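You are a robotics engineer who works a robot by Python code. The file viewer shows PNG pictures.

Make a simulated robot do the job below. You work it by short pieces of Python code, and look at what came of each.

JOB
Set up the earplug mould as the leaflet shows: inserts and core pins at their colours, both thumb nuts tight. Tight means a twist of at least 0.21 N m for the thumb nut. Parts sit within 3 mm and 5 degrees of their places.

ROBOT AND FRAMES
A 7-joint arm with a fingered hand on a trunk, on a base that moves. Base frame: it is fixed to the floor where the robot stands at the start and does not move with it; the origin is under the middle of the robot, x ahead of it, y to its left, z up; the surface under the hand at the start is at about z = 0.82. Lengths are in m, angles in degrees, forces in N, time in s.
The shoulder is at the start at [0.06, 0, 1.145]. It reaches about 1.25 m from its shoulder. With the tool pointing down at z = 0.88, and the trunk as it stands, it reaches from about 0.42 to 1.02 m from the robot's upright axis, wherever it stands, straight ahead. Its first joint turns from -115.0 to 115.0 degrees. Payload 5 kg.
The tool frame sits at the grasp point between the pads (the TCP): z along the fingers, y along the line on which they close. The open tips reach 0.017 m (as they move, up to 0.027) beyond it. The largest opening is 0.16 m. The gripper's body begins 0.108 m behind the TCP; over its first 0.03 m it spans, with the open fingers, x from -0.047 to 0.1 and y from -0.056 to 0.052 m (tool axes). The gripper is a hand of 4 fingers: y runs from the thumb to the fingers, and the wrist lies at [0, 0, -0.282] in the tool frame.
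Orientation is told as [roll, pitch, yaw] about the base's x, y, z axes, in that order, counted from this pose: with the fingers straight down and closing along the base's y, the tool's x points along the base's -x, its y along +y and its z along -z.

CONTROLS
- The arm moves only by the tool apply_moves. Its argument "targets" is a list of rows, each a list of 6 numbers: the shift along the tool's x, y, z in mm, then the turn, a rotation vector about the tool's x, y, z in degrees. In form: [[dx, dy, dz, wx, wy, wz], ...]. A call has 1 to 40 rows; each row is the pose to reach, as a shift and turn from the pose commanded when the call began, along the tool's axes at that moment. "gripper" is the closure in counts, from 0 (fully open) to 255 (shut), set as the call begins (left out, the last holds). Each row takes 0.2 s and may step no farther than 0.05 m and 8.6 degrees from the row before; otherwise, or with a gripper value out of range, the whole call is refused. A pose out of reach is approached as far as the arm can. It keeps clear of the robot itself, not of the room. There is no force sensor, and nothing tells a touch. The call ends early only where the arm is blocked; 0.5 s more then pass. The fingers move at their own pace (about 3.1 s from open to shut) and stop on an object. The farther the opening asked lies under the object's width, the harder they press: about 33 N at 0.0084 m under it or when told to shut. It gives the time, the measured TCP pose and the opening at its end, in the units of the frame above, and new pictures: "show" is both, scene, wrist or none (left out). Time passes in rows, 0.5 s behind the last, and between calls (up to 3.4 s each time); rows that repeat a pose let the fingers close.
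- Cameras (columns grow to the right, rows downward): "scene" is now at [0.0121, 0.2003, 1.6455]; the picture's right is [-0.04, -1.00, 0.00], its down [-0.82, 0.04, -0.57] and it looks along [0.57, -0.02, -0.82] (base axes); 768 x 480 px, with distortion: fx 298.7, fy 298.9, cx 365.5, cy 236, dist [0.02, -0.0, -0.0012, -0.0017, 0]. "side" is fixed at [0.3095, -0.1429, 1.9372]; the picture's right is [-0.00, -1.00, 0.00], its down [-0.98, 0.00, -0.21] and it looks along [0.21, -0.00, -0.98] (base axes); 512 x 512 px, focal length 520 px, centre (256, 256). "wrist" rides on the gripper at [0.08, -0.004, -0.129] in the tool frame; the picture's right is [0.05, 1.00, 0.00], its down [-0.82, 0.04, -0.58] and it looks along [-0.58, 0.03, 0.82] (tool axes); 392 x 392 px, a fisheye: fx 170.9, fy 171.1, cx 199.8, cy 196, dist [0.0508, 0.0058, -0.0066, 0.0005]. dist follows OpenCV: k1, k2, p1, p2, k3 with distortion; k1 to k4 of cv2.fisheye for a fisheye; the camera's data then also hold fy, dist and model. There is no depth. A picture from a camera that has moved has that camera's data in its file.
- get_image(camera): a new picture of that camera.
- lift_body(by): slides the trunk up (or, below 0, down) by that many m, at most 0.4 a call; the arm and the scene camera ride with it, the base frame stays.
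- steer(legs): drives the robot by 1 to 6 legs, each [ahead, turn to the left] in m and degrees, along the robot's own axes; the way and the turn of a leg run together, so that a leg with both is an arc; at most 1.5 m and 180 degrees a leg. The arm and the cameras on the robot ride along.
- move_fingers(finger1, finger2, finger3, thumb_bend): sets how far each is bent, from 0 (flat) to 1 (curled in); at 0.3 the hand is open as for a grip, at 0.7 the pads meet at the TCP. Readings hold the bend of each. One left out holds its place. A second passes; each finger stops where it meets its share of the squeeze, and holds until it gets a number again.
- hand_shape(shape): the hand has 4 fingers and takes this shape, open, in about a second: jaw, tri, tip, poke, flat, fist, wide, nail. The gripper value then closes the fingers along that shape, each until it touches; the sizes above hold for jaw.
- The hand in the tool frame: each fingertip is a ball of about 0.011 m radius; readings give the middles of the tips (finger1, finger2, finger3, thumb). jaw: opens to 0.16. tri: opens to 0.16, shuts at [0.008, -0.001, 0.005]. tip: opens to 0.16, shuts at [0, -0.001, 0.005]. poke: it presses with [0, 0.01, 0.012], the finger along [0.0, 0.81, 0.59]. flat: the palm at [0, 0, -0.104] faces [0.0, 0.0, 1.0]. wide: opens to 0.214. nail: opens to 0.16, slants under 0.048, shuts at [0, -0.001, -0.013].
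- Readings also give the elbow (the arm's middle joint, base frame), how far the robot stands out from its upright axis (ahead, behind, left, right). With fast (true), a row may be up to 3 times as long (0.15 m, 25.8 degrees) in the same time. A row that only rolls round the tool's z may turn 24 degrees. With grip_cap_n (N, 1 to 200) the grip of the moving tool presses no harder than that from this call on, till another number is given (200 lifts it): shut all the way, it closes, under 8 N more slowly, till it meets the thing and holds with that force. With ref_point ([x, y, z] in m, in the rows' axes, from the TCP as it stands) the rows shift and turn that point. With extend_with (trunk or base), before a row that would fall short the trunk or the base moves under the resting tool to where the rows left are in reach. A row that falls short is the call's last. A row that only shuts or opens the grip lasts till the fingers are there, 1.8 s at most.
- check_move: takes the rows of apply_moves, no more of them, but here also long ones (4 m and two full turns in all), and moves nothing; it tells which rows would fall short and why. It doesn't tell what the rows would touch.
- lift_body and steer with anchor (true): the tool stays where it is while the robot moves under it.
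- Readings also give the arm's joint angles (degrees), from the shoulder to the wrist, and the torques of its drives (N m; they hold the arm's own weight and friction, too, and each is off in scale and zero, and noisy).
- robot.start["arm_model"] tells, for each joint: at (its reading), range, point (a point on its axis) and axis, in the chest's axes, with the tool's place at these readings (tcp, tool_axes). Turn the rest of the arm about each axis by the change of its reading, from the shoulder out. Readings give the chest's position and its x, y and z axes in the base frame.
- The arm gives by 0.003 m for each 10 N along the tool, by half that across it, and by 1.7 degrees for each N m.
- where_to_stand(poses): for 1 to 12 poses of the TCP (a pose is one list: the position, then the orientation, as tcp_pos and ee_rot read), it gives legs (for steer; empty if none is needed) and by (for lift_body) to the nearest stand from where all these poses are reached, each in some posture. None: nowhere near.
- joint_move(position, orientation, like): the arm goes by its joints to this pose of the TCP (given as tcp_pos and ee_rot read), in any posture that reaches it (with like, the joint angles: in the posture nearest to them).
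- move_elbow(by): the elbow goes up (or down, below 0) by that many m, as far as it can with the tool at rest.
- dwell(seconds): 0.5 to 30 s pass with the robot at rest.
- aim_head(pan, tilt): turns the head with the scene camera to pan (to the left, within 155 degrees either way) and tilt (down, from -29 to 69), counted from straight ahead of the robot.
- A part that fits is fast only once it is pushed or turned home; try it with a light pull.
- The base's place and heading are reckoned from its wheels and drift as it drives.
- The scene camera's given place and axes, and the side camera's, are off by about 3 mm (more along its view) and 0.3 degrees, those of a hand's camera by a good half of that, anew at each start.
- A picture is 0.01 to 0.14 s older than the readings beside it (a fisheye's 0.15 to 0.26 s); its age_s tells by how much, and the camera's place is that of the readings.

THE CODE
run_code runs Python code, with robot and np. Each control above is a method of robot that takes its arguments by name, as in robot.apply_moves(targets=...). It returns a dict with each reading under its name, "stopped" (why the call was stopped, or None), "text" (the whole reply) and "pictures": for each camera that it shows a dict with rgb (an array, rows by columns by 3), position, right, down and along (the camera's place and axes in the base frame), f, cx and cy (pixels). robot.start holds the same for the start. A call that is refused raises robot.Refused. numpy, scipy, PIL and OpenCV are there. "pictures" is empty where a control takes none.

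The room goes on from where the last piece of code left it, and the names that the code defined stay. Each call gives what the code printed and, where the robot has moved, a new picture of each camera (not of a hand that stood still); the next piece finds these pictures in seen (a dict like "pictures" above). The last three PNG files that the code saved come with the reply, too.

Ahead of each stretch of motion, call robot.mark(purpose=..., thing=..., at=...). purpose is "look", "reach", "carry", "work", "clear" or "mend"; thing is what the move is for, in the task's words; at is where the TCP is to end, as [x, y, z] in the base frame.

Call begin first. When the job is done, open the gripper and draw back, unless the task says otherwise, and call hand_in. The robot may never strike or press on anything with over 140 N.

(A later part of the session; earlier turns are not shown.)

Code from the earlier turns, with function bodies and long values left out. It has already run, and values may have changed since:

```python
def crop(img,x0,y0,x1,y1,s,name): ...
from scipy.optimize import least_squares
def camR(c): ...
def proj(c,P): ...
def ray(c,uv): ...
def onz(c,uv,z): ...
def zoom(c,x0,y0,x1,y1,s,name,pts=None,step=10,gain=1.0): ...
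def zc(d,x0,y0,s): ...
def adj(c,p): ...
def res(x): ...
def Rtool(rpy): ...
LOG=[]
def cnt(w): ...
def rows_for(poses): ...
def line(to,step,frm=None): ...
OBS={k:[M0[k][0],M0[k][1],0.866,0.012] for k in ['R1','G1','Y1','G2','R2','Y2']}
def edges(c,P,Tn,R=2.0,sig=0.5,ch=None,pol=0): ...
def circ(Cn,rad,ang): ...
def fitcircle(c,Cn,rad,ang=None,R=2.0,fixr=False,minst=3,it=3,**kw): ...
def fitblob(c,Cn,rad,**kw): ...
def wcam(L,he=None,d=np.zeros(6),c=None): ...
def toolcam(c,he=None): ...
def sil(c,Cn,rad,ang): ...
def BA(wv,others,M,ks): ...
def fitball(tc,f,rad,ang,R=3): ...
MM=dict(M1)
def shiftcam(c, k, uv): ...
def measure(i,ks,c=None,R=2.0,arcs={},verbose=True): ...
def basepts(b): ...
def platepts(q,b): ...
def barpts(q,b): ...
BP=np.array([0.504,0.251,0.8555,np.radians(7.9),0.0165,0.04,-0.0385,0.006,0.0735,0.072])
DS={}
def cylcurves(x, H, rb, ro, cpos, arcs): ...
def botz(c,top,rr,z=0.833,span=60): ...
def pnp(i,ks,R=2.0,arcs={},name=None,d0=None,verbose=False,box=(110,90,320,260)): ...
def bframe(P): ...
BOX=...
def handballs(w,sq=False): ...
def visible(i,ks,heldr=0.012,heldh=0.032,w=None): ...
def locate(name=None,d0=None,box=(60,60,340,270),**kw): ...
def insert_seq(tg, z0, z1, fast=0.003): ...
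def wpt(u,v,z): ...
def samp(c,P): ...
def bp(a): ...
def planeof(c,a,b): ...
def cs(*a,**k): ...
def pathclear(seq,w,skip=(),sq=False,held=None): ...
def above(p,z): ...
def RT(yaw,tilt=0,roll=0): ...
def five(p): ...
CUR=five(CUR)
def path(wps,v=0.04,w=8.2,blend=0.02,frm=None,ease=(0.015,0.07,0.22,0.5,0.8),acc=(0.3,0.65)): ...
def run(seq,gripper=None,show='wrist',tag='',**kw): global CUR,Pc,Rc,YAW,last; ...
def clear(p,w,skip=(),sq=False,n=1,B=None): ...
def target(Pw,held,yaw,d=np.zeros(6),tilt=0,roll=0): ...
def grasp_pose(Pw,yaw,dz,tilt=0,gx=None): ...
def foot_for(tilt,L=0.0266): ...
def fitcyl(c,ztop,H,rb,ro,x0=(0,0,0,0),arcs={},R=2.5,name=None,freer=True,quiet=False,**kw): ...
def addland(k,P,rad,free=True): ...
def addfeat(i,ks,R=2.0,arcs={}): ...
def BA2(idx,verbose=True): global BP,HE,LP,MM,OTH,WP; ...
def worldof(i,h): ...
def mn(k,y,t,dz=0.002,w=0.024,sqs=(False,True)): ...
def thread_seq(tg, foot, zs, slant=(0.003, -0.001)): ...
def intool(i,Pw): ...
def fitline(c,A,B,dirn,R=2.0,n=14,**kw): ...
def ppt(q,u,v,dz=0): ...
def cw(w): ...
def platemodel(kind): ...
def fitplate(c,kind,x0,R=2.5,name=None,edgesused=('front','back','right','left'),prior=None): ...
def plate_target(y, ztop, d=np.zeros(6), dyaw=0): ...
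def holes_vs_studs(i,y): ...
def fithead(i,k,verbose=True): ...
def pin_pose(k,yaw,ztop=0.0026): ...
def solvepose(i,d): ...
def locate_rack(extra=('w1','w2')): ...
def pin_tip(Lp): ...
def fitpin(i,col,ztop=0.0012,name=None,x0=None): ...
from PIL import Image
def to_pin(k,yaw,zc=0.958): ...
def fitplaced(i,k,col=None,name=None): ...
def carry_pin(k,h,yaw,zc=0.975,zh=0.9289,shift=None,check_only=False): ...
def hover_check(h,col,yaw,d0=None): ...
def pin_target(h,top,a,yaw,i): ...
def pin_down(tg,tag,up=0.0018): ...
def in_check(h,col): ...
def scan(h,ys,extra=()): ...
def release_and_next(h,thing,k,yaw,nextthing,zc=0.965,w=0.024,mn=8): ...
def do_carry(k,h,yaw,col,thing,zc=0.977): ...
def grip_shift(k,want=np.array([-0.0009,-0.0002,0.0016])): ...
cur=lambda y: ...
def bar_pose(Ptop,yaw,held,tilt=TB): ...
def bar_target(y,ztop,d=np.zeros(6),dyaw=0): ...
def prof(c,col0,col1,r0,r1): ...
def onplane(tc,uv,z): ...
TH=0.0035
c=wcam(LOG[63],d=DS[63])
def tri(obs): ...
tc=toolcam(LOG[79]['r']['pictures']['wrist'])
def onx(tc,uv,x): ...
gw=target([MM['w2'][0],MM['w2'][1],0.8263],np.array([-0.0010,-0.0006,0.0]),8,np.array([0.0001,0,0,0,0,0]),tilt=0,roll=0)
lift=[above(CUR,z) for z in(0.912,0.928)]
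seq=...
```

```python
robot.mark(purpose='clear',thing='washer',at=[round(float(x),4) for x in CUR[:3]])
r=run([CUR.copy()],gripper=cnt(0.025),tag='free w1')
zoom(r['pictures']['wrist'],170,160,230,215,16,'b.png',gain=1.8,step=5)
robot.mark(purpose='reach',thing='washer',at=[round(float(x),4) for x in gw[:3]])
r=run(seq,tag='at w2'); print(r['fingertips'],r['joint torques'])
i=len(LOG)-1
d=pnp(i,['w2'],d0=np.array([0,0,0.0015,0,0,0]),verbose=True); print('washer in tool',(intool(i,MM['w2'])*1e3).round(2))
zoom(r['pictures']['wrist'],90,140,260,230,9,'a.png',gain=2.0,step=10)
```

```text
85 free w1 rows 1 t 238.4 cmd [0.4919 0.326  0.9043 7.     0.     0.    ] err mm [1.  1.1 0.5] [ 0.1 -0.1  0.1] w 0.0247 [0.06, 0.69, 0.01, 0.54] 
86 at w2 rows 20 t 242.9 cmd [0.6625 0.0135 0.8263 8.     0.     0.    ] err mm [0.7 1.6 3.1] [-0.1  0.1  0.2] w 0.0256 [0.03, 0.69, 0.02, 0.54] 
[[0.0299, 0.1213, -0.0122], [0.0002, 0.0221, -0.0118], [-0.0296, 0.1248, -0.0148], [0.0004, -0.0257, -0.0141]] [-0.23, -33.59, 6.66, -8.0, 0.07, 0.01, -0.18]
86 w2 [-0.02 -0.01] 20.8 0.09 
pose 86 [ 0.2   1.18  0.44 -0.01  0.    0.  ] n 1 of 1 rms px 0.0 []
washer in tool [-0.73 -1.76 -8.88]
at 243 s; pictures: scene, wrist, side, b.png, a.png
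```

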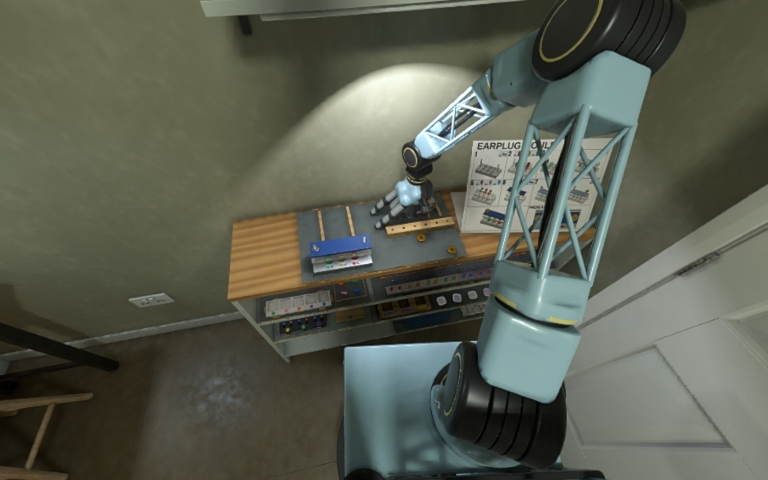

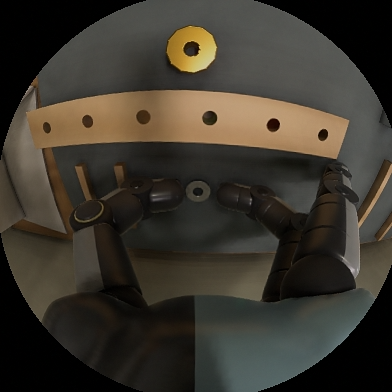

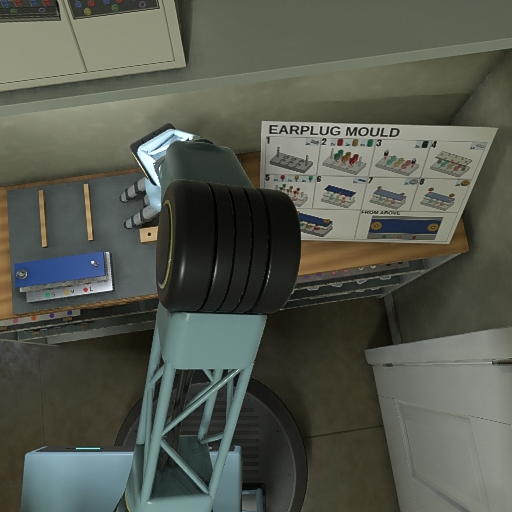

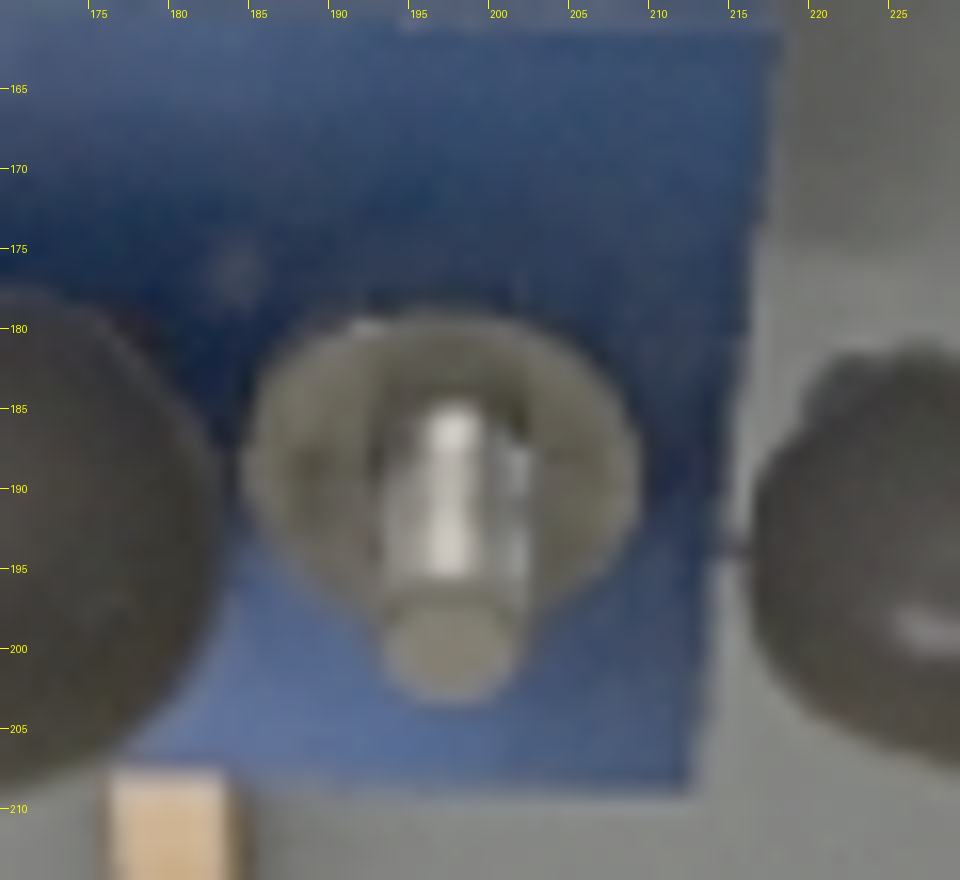

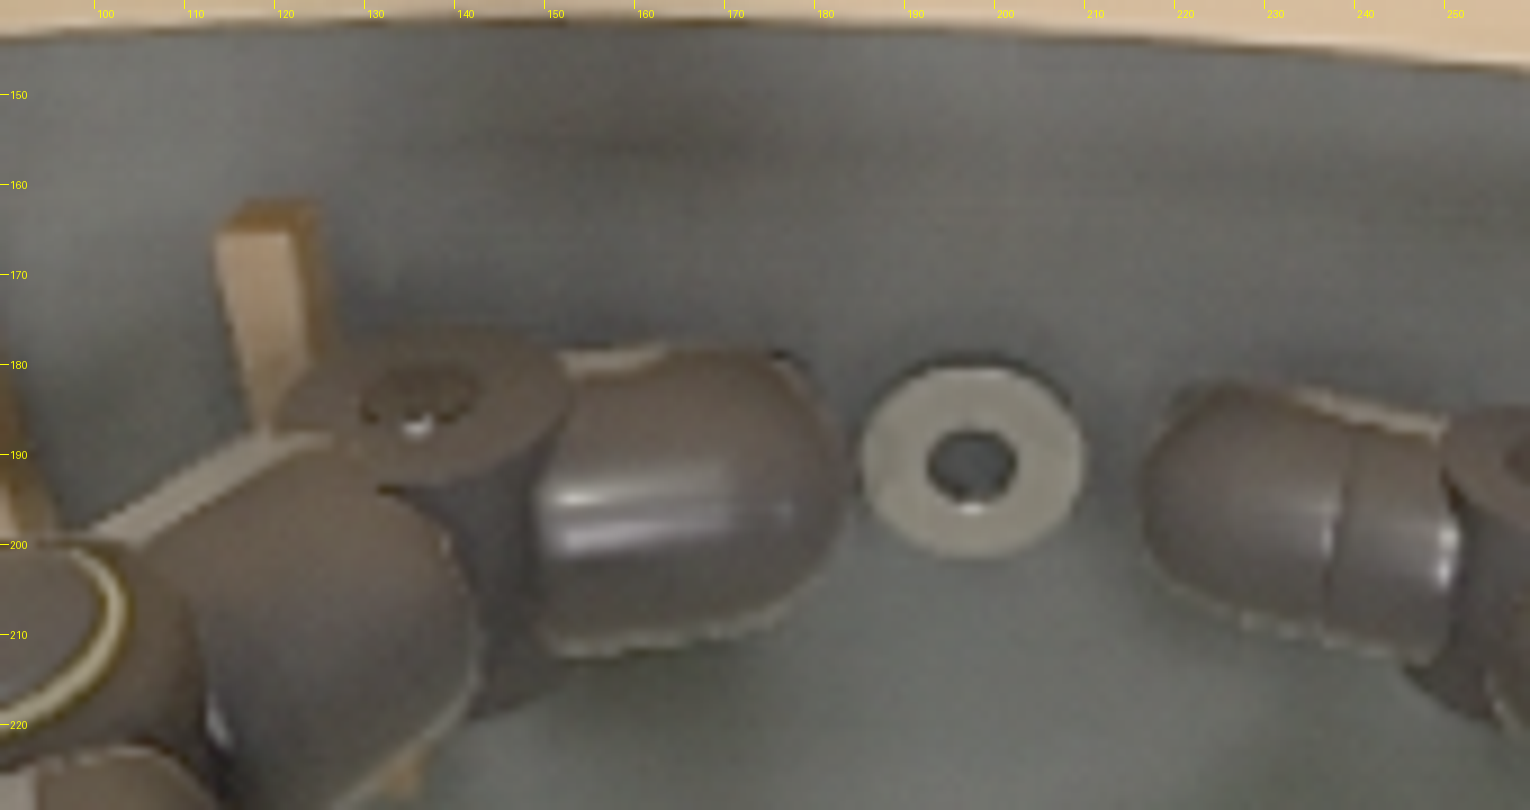

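```python
robot.mark(purpose='carry',thing='washer',at=[round(float(x),4) for x in MM['sRt']])
g=CUR.copy()
seq=[g]*3+[g+np.r_[0,0,dz,0,0,0] for dz in(0.006,0.014,0.022,0.030)]
r=run(seq,gripper=255,grip_cap_n=5,tag='lift w2'); print(r['fingertips'])
zoom(r['pictures']['wrist'],180,170,215,205,28,'a.png',gain=2.2,step=5)
print('rows',np.arange(174,205)); print(prof(r['pictures']['wrist'],197,198,174,205))
```

```text
87 lift w2 rows 7 t 244.9 cmd [0.6625 0.0135 0.8563 8.     0.     0.    ] err mm [ 0.5 -0.8  0.3] [-0.1  0.2  0.2] w 0.0108 [0.17, 0.73, 0.18, 0.57] 
[[0.0297, 0.1055, -0.0011], [-0.0005, 0.0148, -0.0123], [-0.0306, 0.1056, -0.0009], [0.0, -0.0197, -0.0143]]
rows [174 175 176 177 178 179 180 181 182 183 184 185 186 187 188 189 190 191 192 193 194 195 196 197 198 199 200 201 202 203 204]
[ 47  48  47  45  39  44 105  66  62  61  63  61  46  17  19  22  22  24  35  44  51  82  68  74  75  76  59  35  30  33  34]
at 245 s; pictures: scene, wrist, side, a.png
```

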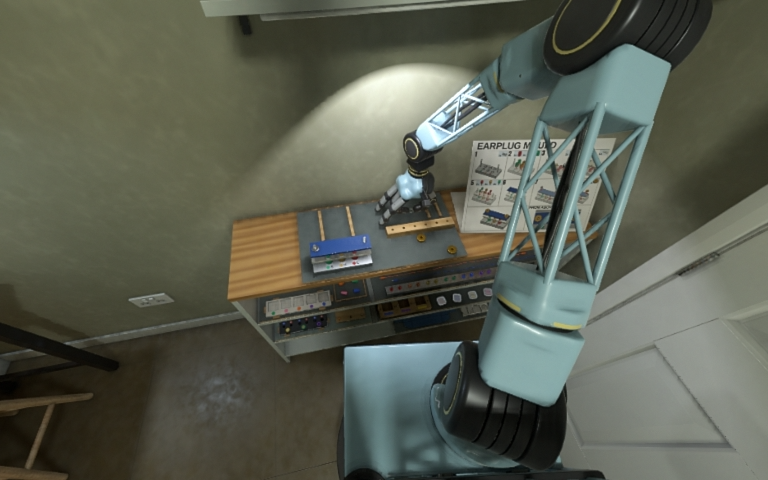

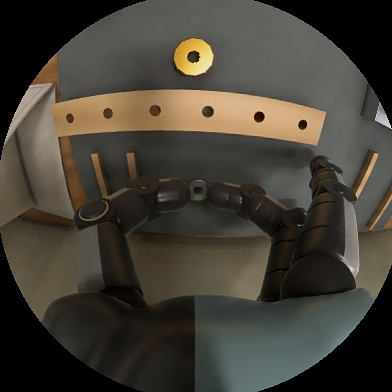

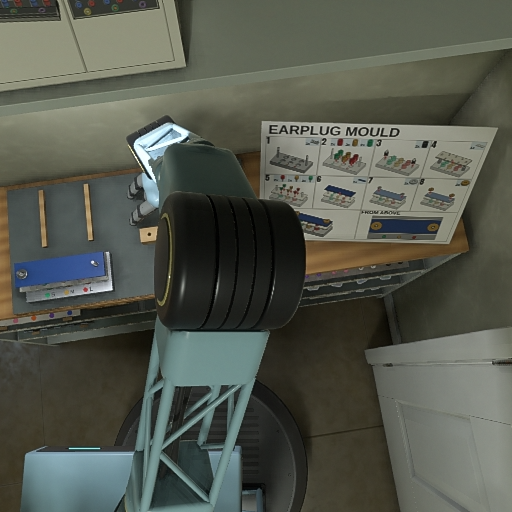

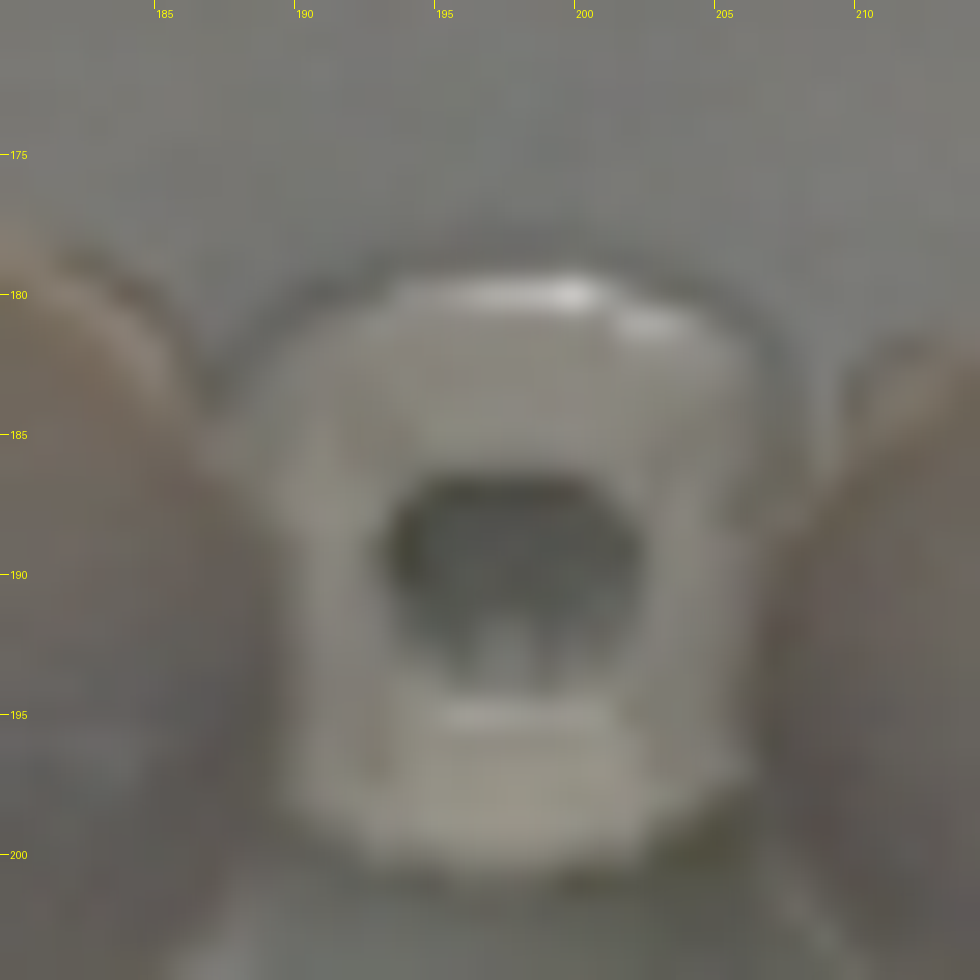

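```python
tc=toolcam(LOG[87]['r']['pictures']['wrist'])
hw=onplane(tc,(197.8,190.2),-0.0065); print(hw*1e3)
YW=-35
tg=target(MM['sRt']+[0,0,0.004],hw+[0,0,TH],YW,np.array([0.0,0.0003,0,0,0,0]),tilt=0,roll=0); print(tg)
seq=path([above(CUR,0.925),above(tg,0.962),tg],v=0.034,blend=[0.04,0.03])
for s_ in seq: print(s_.round(4),cs(s_,0.012,sq=True,n=2,skip=('sRt',)), round(np.hypot(*(s_[:2]-MM['sRt'][:2])),3))
print(cs(above(tg,0.9043),0.012,sq=True,n=3,skip=('sRt',)))
B=np.array([[x,0.104,0.001,0.012] for x in(-.03,.03)]); print(clear(above(tg,0.9043),0.012,B=B,n=2))
```

```text
[-1.2961 -1.5542 -6.5   ]
[  0.5138   0.1802   0.9268 -35.       0.       0.    ]
[0.6625 0.0135 0.866  8.     0.     0.    ] 8rack/17mat 0.222
[0.6625 0.0135 0.887  8.     0.     0.    ] 21rack/38mat 0.222
[0.6564 0.0203 0.9171 6.2453 0.     0.    ] 48rack/56wall 0.213
[0.6375 0.0415 0.9311 0.7677 0.     0.    ] 62rack/63bar 0.184
[ 0.6163  0.0653  0.9365 -5.3666  0.      0.    ] 50bar/59plate 0.153
[  0.595    0.0891   0.9418 -11.5036   0.       0.    ] 46bar/58plate 0.121
[  0.5738   0.1129   0.9471 -17.6406   0.       0.    ] 44bar/59plate 0.089
[  0.5526   0.1367   0.9523 -23.7777   0.       0.    ] 36bar/55plate 0.057
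[  0.5314   0.1605   0.9575 -29.9173   0.       0.    ] 35bar/57plate 0.025
[  0.5153   0.1786   0.9524 -34.5686   0.       0.    ] 30bar/52plate 0.001
[  0.5138   0.1802   0.9366 -35.       0.       0.    ] 14bar/36plate 0.002
[  0.5138   0.1802   0.9295 -35.       0.       0.    ] 7bar/29plate 0.002
[  0.5138   0.1802   0.9273 -35.       0.       0.    ] 5bar/27plate 0.002
[  0.5138   0.1802   0.9268 -35.       0.       0.    ] 4bar/26plate 0.002
-14bar/4plate/34base
[(13, 'bar'), (17, 'plate')]
at 245 s; pictures: none, as the robot has not moved
```

```python
robot.mark(purpose='carry',thing='washer',at=[round(float(x),4) for x in tg[:3]])
r=run(seq,tag='w2 over sR'); print(r['fingertips'])
i=len(LOG)-1
d=pnp(i,['dR','dY','dG','sLt'],verbose=True)
c=wcam(LOG[i],d=d)
foot=np.r_[MM['sRt'][:2],0.9056]
zoom(c,130,60,350,230,7,'a.png',pts=proj(c,[MM[k] for k in('dR','dY','dG','sRt','sLt')]+[foot]),gain=1.5,step=20)
zoom(c,180,160,215,205,22,'b.png',pts=np.vstack([proj(c,[MM['sRt'],foot]),proj(c,circ(MM['sRt']-[0,0,0.001],0.004,np.arange(0,360,30.))[0]),proj(c,circ(foot,0.004,np.arange(0,360,30.))[0])]),gain=1.8,step=5)
print(((worldof(i,hw+[0,0,TH])-MM['sRt'])*1e3).round(2))
```

```text
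88 w2 over sR rows 14 t 248.0 cmd [  0.5138   0.1802   0.9268 -35.       0.       0.    ] err mm [1.7 0.7 0.2] [0.1 0.2 0.2] w 0.0108 [0.22, 0.73, 0.22, 0.57] 
[[0.0298, 0.0995, 0.0018], [-0.0005, 0.0148, -0.0123], [-0.0302, 0.0997, 0.0019], [0.0, -0.0197, -0.0143]]
88 dR [-0.13  0.01] 9.6 0.05 
88 dY [ 0.02 -0.01] 10.1 0.08 
88 dG [0.26 0.05] 9.9 0.07 
88 sLt [-0.07 -0.01] 7.6 0.19 
pose 88 [-0.4   0.56  0.56  0.04  0.09  0.21] n 4 of 4 rms px 0.11 []
[-0.39  0.26  4.55]
at 248 s; pictures: scene, wrist, side, a.png, b.png
```

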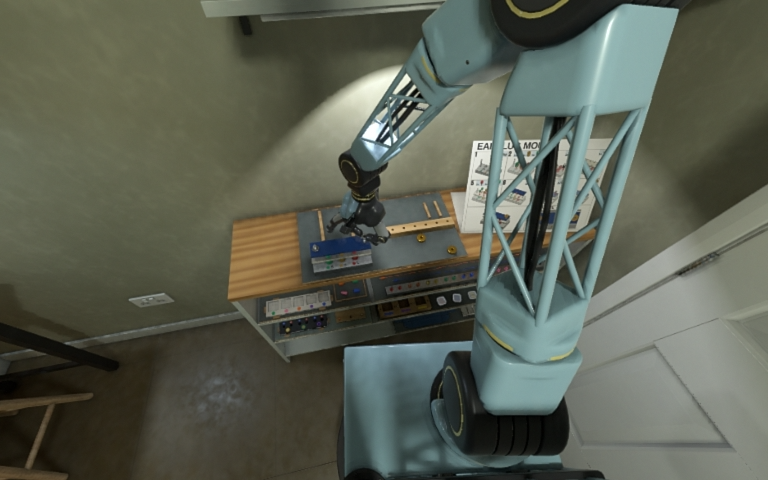

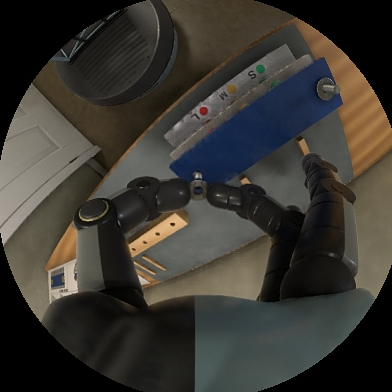

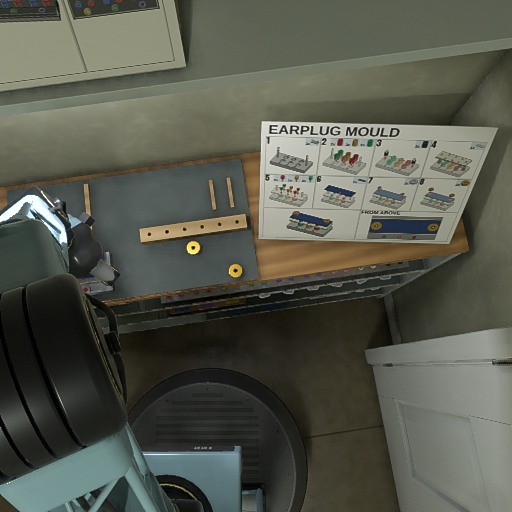

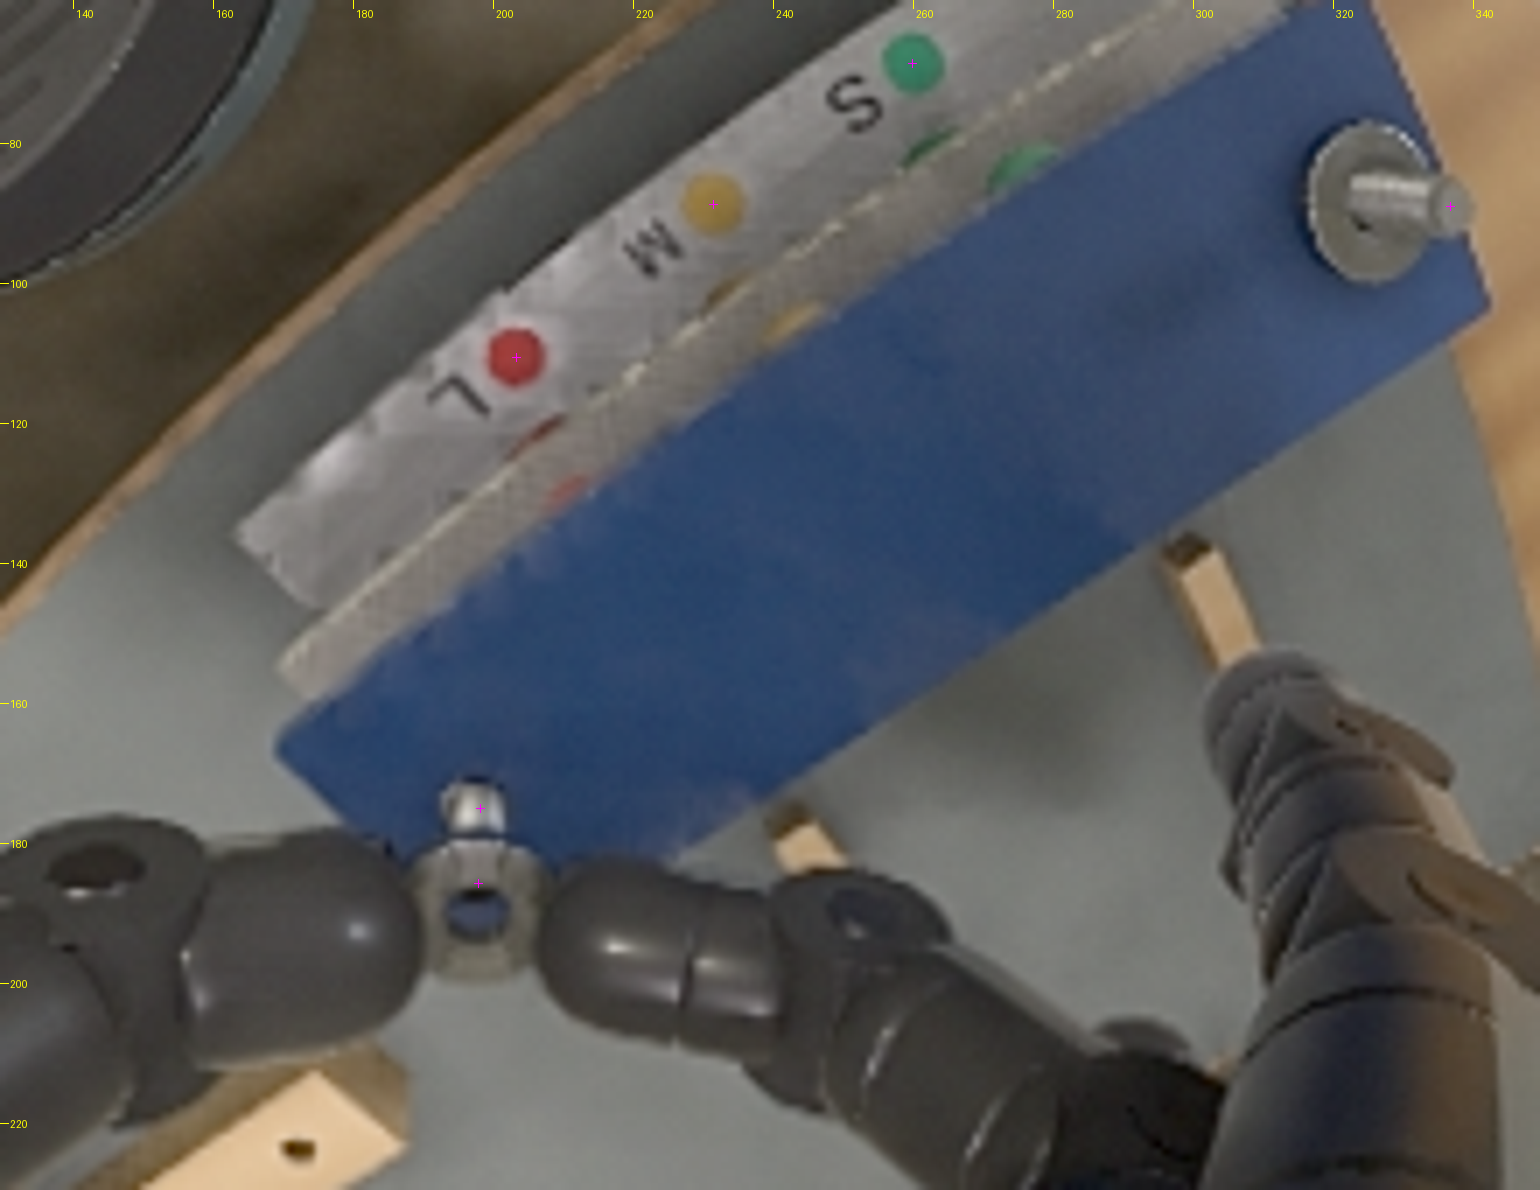

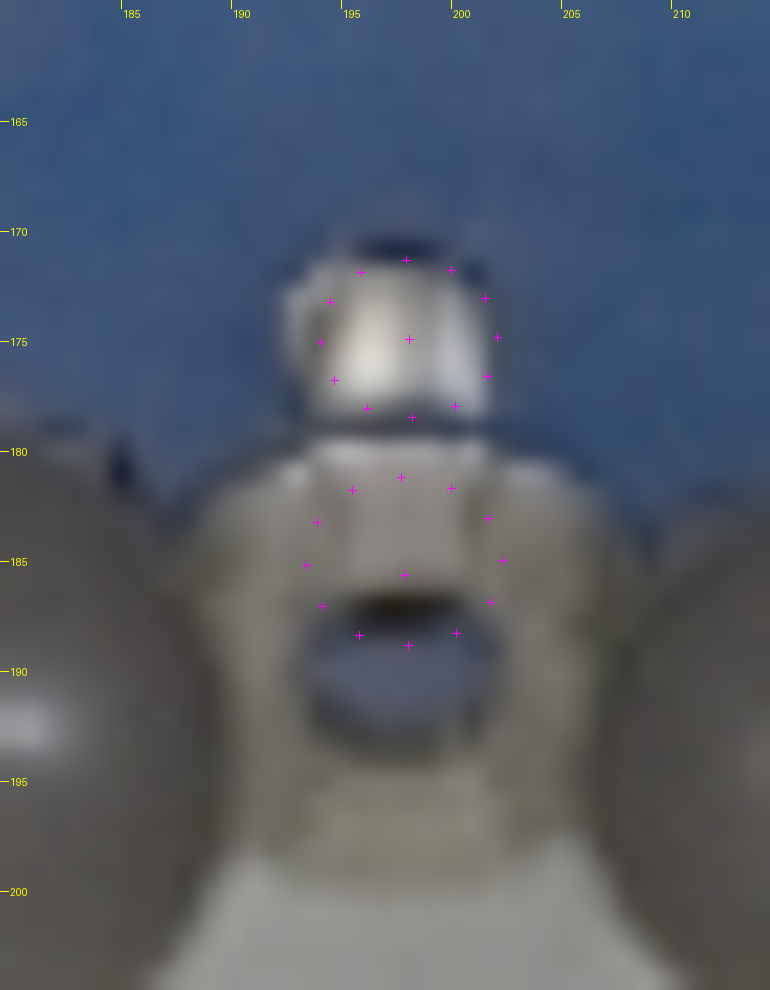

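```python
tg=CUR.copy(); tg[0]-=0.00022; tg[1]-=0.00045
seq=[above(tg,CUR[2]-dz) for dz in(0.0012,0.0028,0.0044,0.006,0.0074)]
r=run(seq,tag='w2 on tip'); print(r['fingertips'])
i=len(LOG)-1
d=pnp(i,['dR','dY','dG','sLt'],d0=DS[88]); c=wcam(LOG[i],d=d)
zoom(c,180,160,215,205,22,'b.png',pts=np.vstack([proj(c,[MM['sRt'],foot]),proj(c,circ(MM['sRt'],0.003,np.arange(0,360,30.))[0])]),gain=1.8,step=5)
print(((worldof(i,hw+[0,0,TH])-MM['sRt'])*1e3).round(2))
```

```text
89 w2 on tip rows 5 t 249.5 cmd [  0.5136   0.1798   0.9194 -35.       0.       0.    ] err mm [0.7 0.  1. ] [0.1 0.2 0.2] w 0.0108 [0.23, 0.73, 0.22, 0.57] 
[[0.0297, 0.099, 0.0018], [-0.0005, 0.0148, -0.0123], [-0.0302, 0.0997, 0.0019], [0.0005, -0.0192, -0.0133]]
pose 89 [-0.51  0.99  0.38  0.09  0.04  0.35] n 4 of 4 rms px 0.1 []
[-0.72  0.23 -3.02]
at 249 s; pictures: scene, wrist, side, b.png
```

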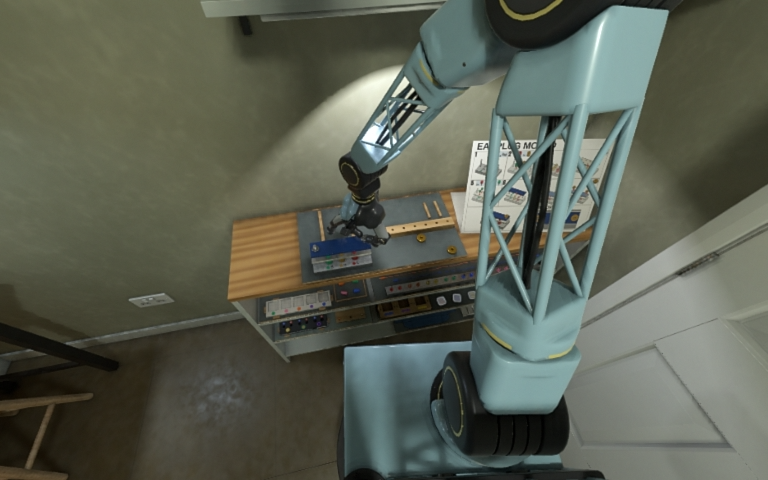

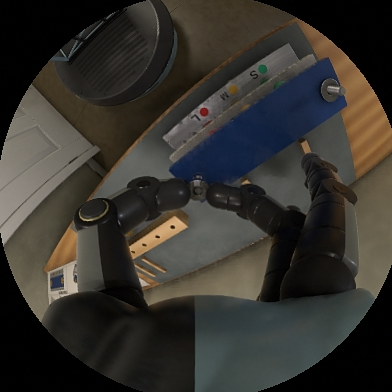

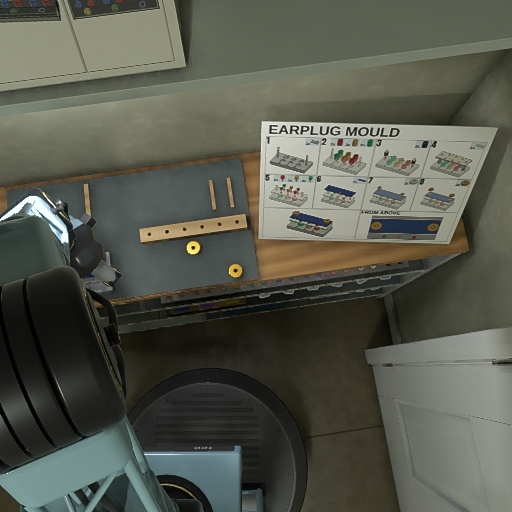

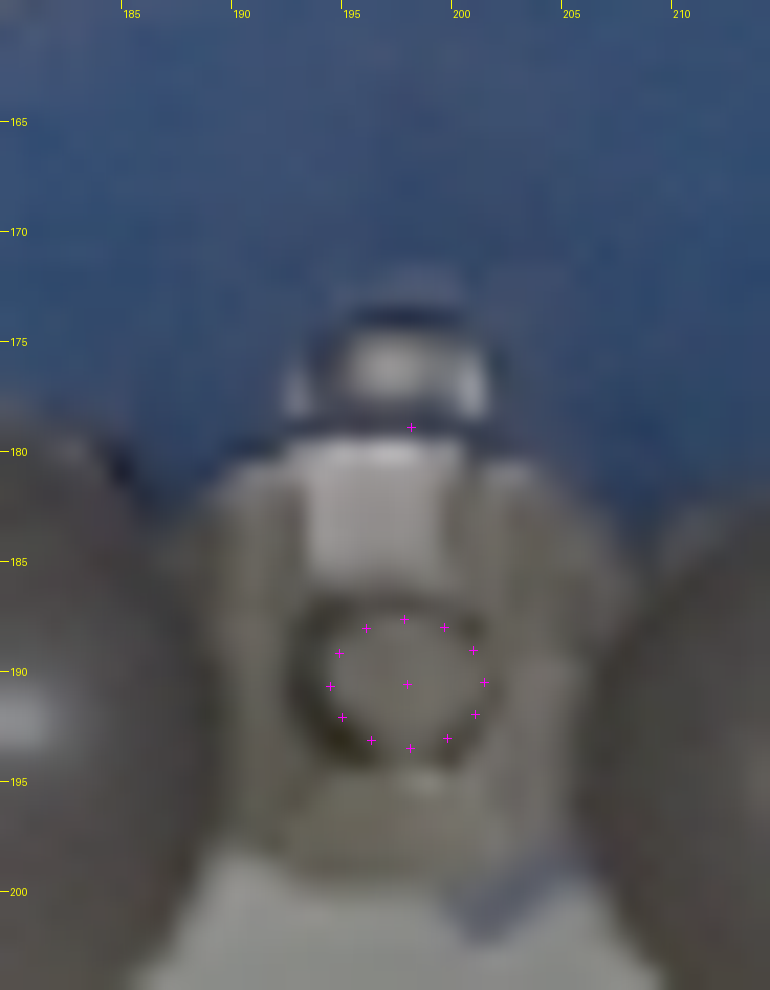

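```python
tg=CUR.copy(); tg[0]+=0.0003
seq=[above(tg,CUR[2]-dz) for dz in(0.0015,0.004,0.0075,0.011,0.0138,0.0152,0.0157)]
r=run(seq,tag='w2 down'); print(r['fingertips'],r['joint torques'],r['joint angles'],r["joints allow a turn about the tool's z of"])
i=len(LOG)-1
d=pnp(i,['dR','dY','dG','sLt'],d0=DS[89]); c=wcam(LOG[i],d=d)
zoom(c,175,165,220,215,14,'b.png',pts=np.vstack([proj(c,[MM['sRt'],foot]),proj(c,circ(MM['sRt'],0.003,np.arange(0,360,30.))[0])]),gain=1.8,step=5)
print(((worldof(i,hw+[0,0,TH])-foot)*1e3).round(2))
tiles=[]
for j,k in((49,'nB'),(48,'nB'),(55,'nA'),(63,'nA'),(63,'nB'),(59,'nA'),(86,'nB'),(73,'nB')):
    cj=wcam(LOG[j],d=DS.get(j,np.zeros(6))); uv=proj(cj,[MM[k]])[0]; rng=np.linalg.norm(MM[k]-cj['position']); h=int(0.026/rng*171)+2
    x0,y0=int(uv[0]),int(uv[1]); im=Image.fromarray(cj['rgb']).crop((x0-h,y0-h,x0+h,y0+h)).resize((380,380),Image.BICUBIC)
    tiles.append((255*(np.array(im)/255.)**0.7).astype(np.uint8)); print(j,k,'view from vertical',np.degrees(np.arccos((cj['position'][2]-MM[k][2])/rng)).round(0),round(rng,3))
Image.fromarray(np.vstack([np.hstack(tiles[:4]),np.hstack(tiles[4:])])).save('a.png')
```

```text
90 w2 down rows 7 t 251.0 cmd [  0.5139   0.1798   0.9037 -35.       0.       0.    ] err mm [ 1.2 -0.2  0.6] [0.1 0.2 0.2] w 0.0108 [0.23, 0.73, 0.22, 0.57] 
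[[0.0297, 0.099, 0.0018], [-0.0005, 0.0148, -0.0123], [-0.0302, 0.0997, 0.0019], [0.0005, -0.0192, -0.0133]] [0.2, -27.62, 4.72, -10.02, 0.08, 0.13, -0.21] [0.4, 27.0, 25.2, 129.1, -23.6, 28.4, -11.7] [270.0, -200.0]
pose 90 [-0.35  0.77  0.15  0.05 -0.01  0.25] n 4 of 4 rms px 0.13 []
[-0.26  0.02  1.23]
49 nB view from vertical 59.0 0.357
48 nB view from vertical 55.0 0.373
55 nA view from vertical 33.0 0.185
63 nA view from vertical 37.0 0.197
63 nB view from vertical 12.0 0.161
59 nA view from vertical 26.0 0.174
86 nB view from vertical 13.0 0.113
73 nB view from vertical 57.0 0.339
at 251 s; pictures: scene, wrist, side, b.png, a.png
```

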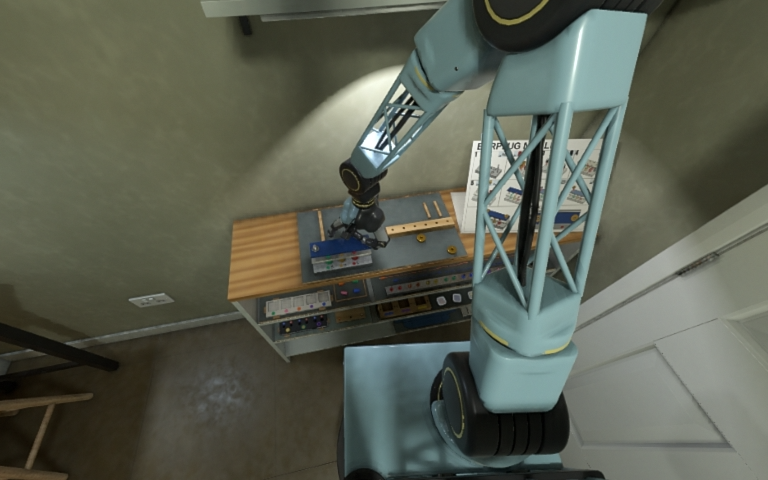

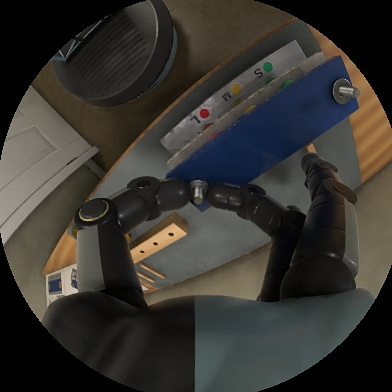

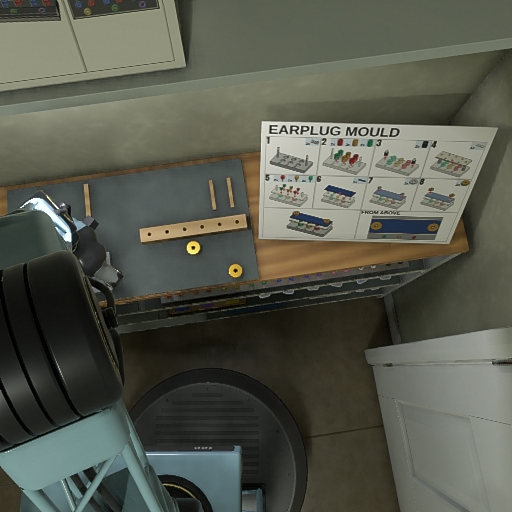

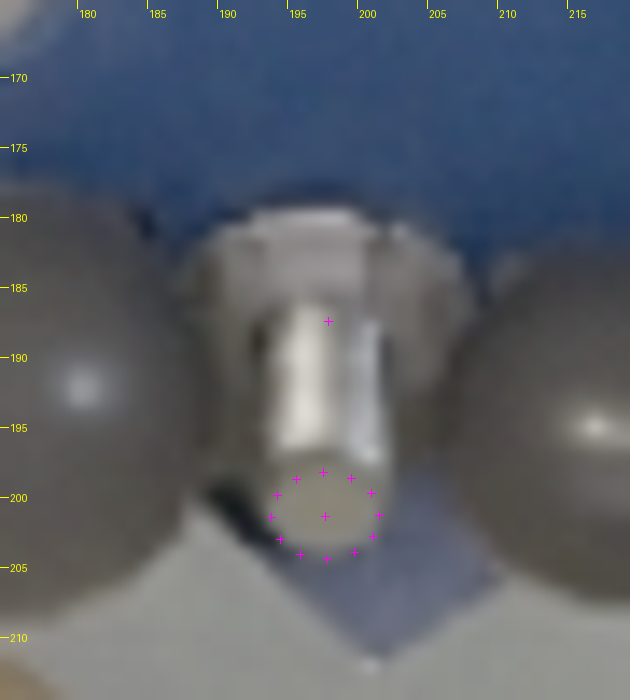

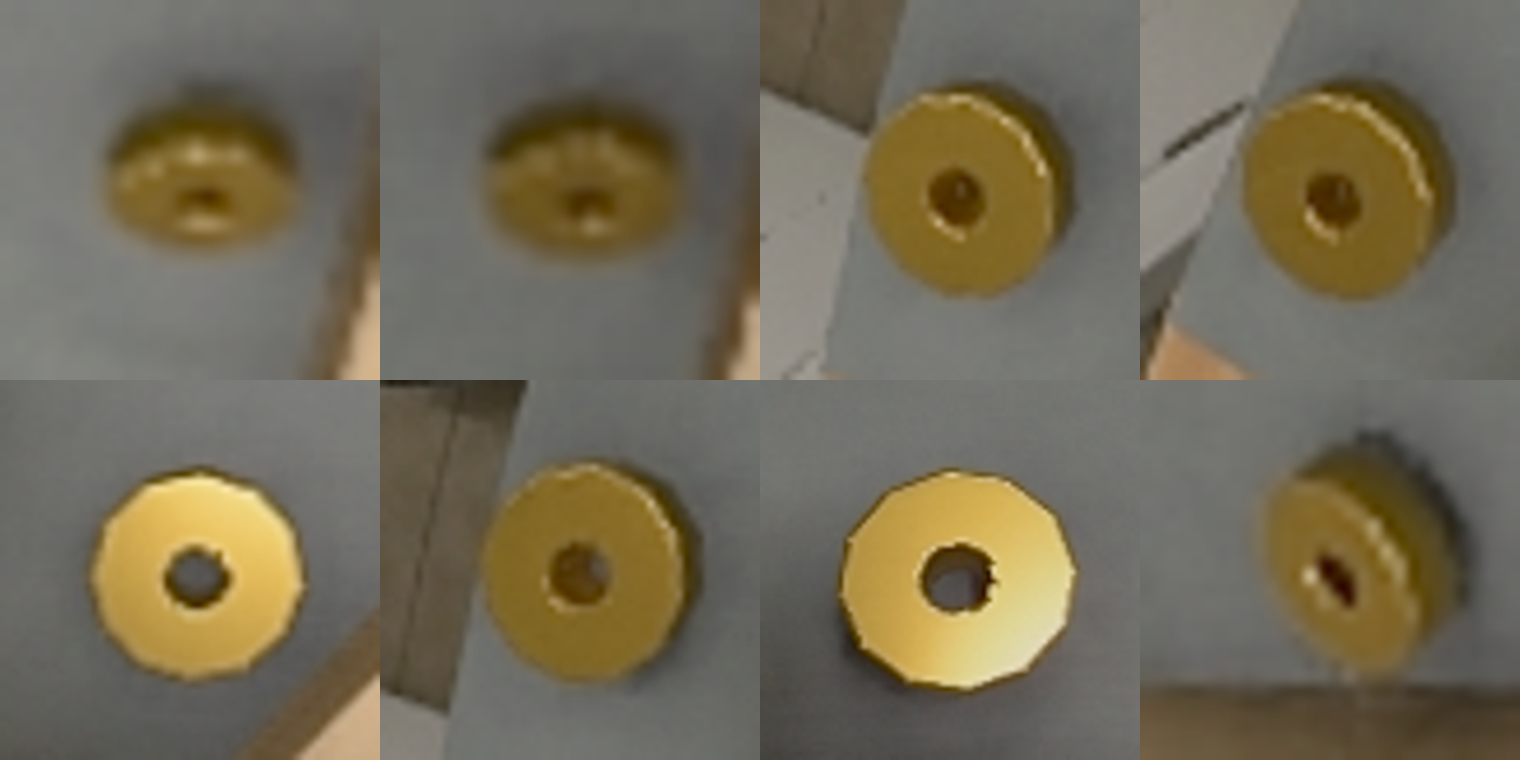

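```python
def poly_pts(cen,ap,ph,ts=(-0.6,-0.2,0.2,0.6)):
    A=np.radians(ph+30*np.arange(12)); N=np.c_[np.cos(A),np.sin(A),0*A]; T=np.c_[-np.sin(A),np.cos(A),0*A]; hl=ap*np.tan(np.radians(15))
    return np.vstack([cen+N*ap+T*hl*t for t in ts]),np.vstack([T for t in ts])
def fitpoly(c,cen,name=None,phs=(0,7.5,15,22.5),ap=0.0143):
    best=None
    for ph in phs:
        x=np.array([cen[0]*1e3,cen[1]*1e3,ap*1e3,ph])
        cur=lambda y:poly_pts(np.array([y[0]/1e3,y[1]/1e3,cen[2]]),y[2]/1e3,y[3])
        for it in range(4):
            P,Tn=cur(x); uv,n,st=edges(c,P,Tn,R=1.8 if it==0 else 1.1); wt=np.minimum(st/np.median(st),1)
            s=least_squares(lambda y:wt*((proj(c,cur(y)[0])-uv)*n).sum(1),x,loss='soft_l1',f_scale=.15); x=s.x
        if best is None or s.cost<best[0]: best=(s.cost,x.copy(),uv)
    return best
for j,k in((86,'nB'),(87,'nB'),(63,'nB'),(59,'nB'),(55,'nB'),(59,'nA'),(55,'nA')):
    cj=wcam(LOG[j],d=DS.get(j,np.zeros(6))); cost,x,uv=fitpoly(cj,MM[k]); print(j,k,(x[:2]-MM[k][:2]*1e3).round(2),'apothem',x[2].round(2),'flat normal',(x[3]%30).round(1),round(cost,2))
OBS['nA'][:2]=MM['nA'][:2]; OBS['nB'][:2]=MM['nB'][:2]
for y in(0,5,10,15,20,25,30):
    p=np.r_[MM['nB'][:2],0.8452+0.003,y,0,0]; print(y,cs(p,0.038,skip=('nB','mat'),n=2),'|',cs(p,0.029,skip=('nB','mat'),sq=True,n=2))
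```

```text
86 nB [0.77 0.49] apothem 13.82 flat normal 1.1 0.28
87 nB [ 0.17 -0.7 ] apothem 14.01 flat normal 1.0 0.3
63 nB [0.13 0.03] apothem 13.97 flat normal 1.3 0.16
59 nB [0.29 0.05] apothem 13.94 flat normal 1.0 0.29
55 nB [ 0.23 -0.07] apothem 13.96 flat normal 1.4 0.16
59 nA [-0.17  0.04] apothem 14.49 flat normal 1.5 0.55
55 nA [-0.08 -0.01] apothem 14.6 flat normal 1.0 0.53
0 2rack/39bar | -11rack/44nA
5 4rack/40bar | -11rack/46nA
10 7rack/43bar | -11rack/49nA
15 6rack/40plate | -4rack/52nA
20 3rack/38bar | 3rack/56nA
25 -1rack/39bar | 0rack/59sticks
30 -4rack/40bar | -3rack/56sticks
at 251 s; pictures: none, as the robot has not moved
```

```python
def barpts(x,step=0.006):
    # x: centre x,y,z (m), angle (rad), tilt along v, tilt along u
    e1=np.array([np.cos(x[3]),np.sin(x[3]),x[5]]); e2=np.array([-np.sin(x[3]),np.cos(x[3]),x[4]]); P=[];T=[];N=[]
    for s in(-1,1):
        for v in np.arange(-0.086,0.0861,step): P.append(x[:3]+s*0.025*e1+v*e2); T.append(e2); N.append(s*e1)
        for u in np.arange(-0.021,0.0211,step/2): P.append(x[:3]+s*0.09*e2+u*e1); T.append(e1); N.append(s*e2)
    return np.array(P),np.array(T),np.array(N)
def handmask(i,P,c,extra=(),w=None,pad=0.004):
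    L=LOG[i]; r_=L['r']; B=[]
    tips=np.array(r_['fingertips'])
    def cap(a,b,ra,rb,n=10):
        for t in np.linspace(0,1,n): B.append(np.r_[np.array(a)*(1-t)+np.array(b)*t,ra*(1-t)+rb*t])
    for k in(0,2):
        x=tips[k,0]; mid=(np.array([x,.04,-.112])+tips[k])/2+[0,0.006,0]; cap((x,.04,-.112),mid,.017,.016); cap(mid,tips[k],.016,.013)
    h=tips[1,1]; cap((0,.04,-.112),(0,h*.6+.045,-.052),.018,.018); cap((0,h*.6+.045,-.052),(0,h+.018,-.018),.018,.016); cap((0,h+.018,-.018),tips[1]-[0,0,.003],.016,.012)
    h=-tips[3,1]; cap((0,-.04,-.112),(0,-h*.6-.05,-.056),.02,.022); cap((0,-h*.6-.05,-.056),(0,-h-.018,-.02),.022,.019); cap((0,-h-.018,-.02),tips[3]-[0,0,.003],.019,.014)
    B=np.vstack([B]+[np.atleast_2d(e) for e in extra]); X=L['P']+B[:,:3]@L['R'].T; rad=B[:,3]+pad
    v=P-c['position']; D=np.linalg.norm(v,axis=1); v=v/D[:,None]; t=(X-c['position'])@v.T
    dd=np.sqrt(np.maximum(0,((X-c['position'])**2).sum(1)[:,None]-t**2)); ok=~np.any((dd<rad[:,None])&(t<D[None]),0)
    uv=proj(c,P); return ok&(np.hypot(uv[:,0]-199,uv[:,1]-196)<182)&(uv[:,1]<285)
def bar_obs(i,c,x,extra=(),R=1.5):
    P,T,N=barpts(x); P=P.copy()
    facing=((c['position']-P)*N).sum(1)>0
    P[facing,2]-=0.008      # on the near sides the silhouette is the lower edge
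    ok=handmask(i,P,c,extra)
    for k,rr,z0,z1 in(('sRt',0.006,0.9056,0.9258),('sLt',0.006,0.9056,0.9258)):
        X=np.array([[MM[k][0],MM[k][1],z] for z in np.linspace(z0,z1,5)]); v=P-c['position']; v/=np.linalg.norm(v,axis=1)[:,None]; t=(X-c['position'])@v.T
        ok&=~np.any(np.sqrt(np.maximum(0,((X-c['position'])**2).sum(1)[:,None]-t**2))<np.array([0.013,0.012,rr,rr,rr])[:,None]+(0.01 if k in NUTON else 0),0)
    uv,n,st=edges(c,P[ok],T[ok],R=R); g=st>2.5
    return np.where(ok)[0][g],facing,uv[g],n[g],st[g]
NUTON=set()
XB=np.array([BP[0],BP[1],0.9056,BP[3],0,0])
for grp in((74,),(82,83,84),(88,89,90),(74,82,83,84,88,89,90)):
    x=XB.copy()
    for it in range(3):
        O=[(wcam(LOG[j],d=DS[j]),)+bar_obs(j,wcam(LOG[j],d=DS[j]),x,extra=[[0,0,-0.005,0.012]],R=1.6 if it==0 else 1.1) for j in grp]
        def f(y):
            P=barpts(y)[0]; out=[]
            for c,idx,fc,uv,n,st in O:
                Q=P.copy(); Q[fc,2]-=0.008; out.append(((proj(c,Q[idx])-uv)*n).sum(1)*np.minimum(st/8,1))
            return np.r_[np.concatenate(out),(y[4:])*30,(y[2]-0.9056)*300]
        s=least_squares(f,x,loss='soft_l1',f_scale=.2,x_scale=[1e-3]*3+[1e-2]*3); x=s.x
    print(grp,'uv mm',(bframe(x[None,:3])*1e3).round(2),'z',x[2].round(4),'ang',np.degrees(x[3:]).round(2),'res',np.median(abs(s.fun)).round(2),len(s.fun))
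XB=x.copy()
c,idx,fc,uv,n,st=O[4]; zoom(c,130,40,370,240,6,'a.png',pts=uv,gain=1.4,step=20)
```

```text
(74,) uv mm [[ 0.34 -0.15]] z 0.9062 ang [ 8.07  0.08 -1.17] res 0.12 80
(82, 83, 84) uv mm [[ 0.53 -0.25]] z 0.9048 ang [ 7.94 -0.13 -0.52] res 0.15 142
(88, 89, 90) uv mm [[ 0.2  -0.12]] z 0.9054 ang [ 7.95 -0.   -1.53] res 0.17 146
(74, 82, 83, 84, 88, 89, 90) uv mm [[ 0.28 -0.32]] z 0.9054 ang [ 8.08  0.25 -0.99] res 0.24 360
at 251 s; pictures: a.png
```

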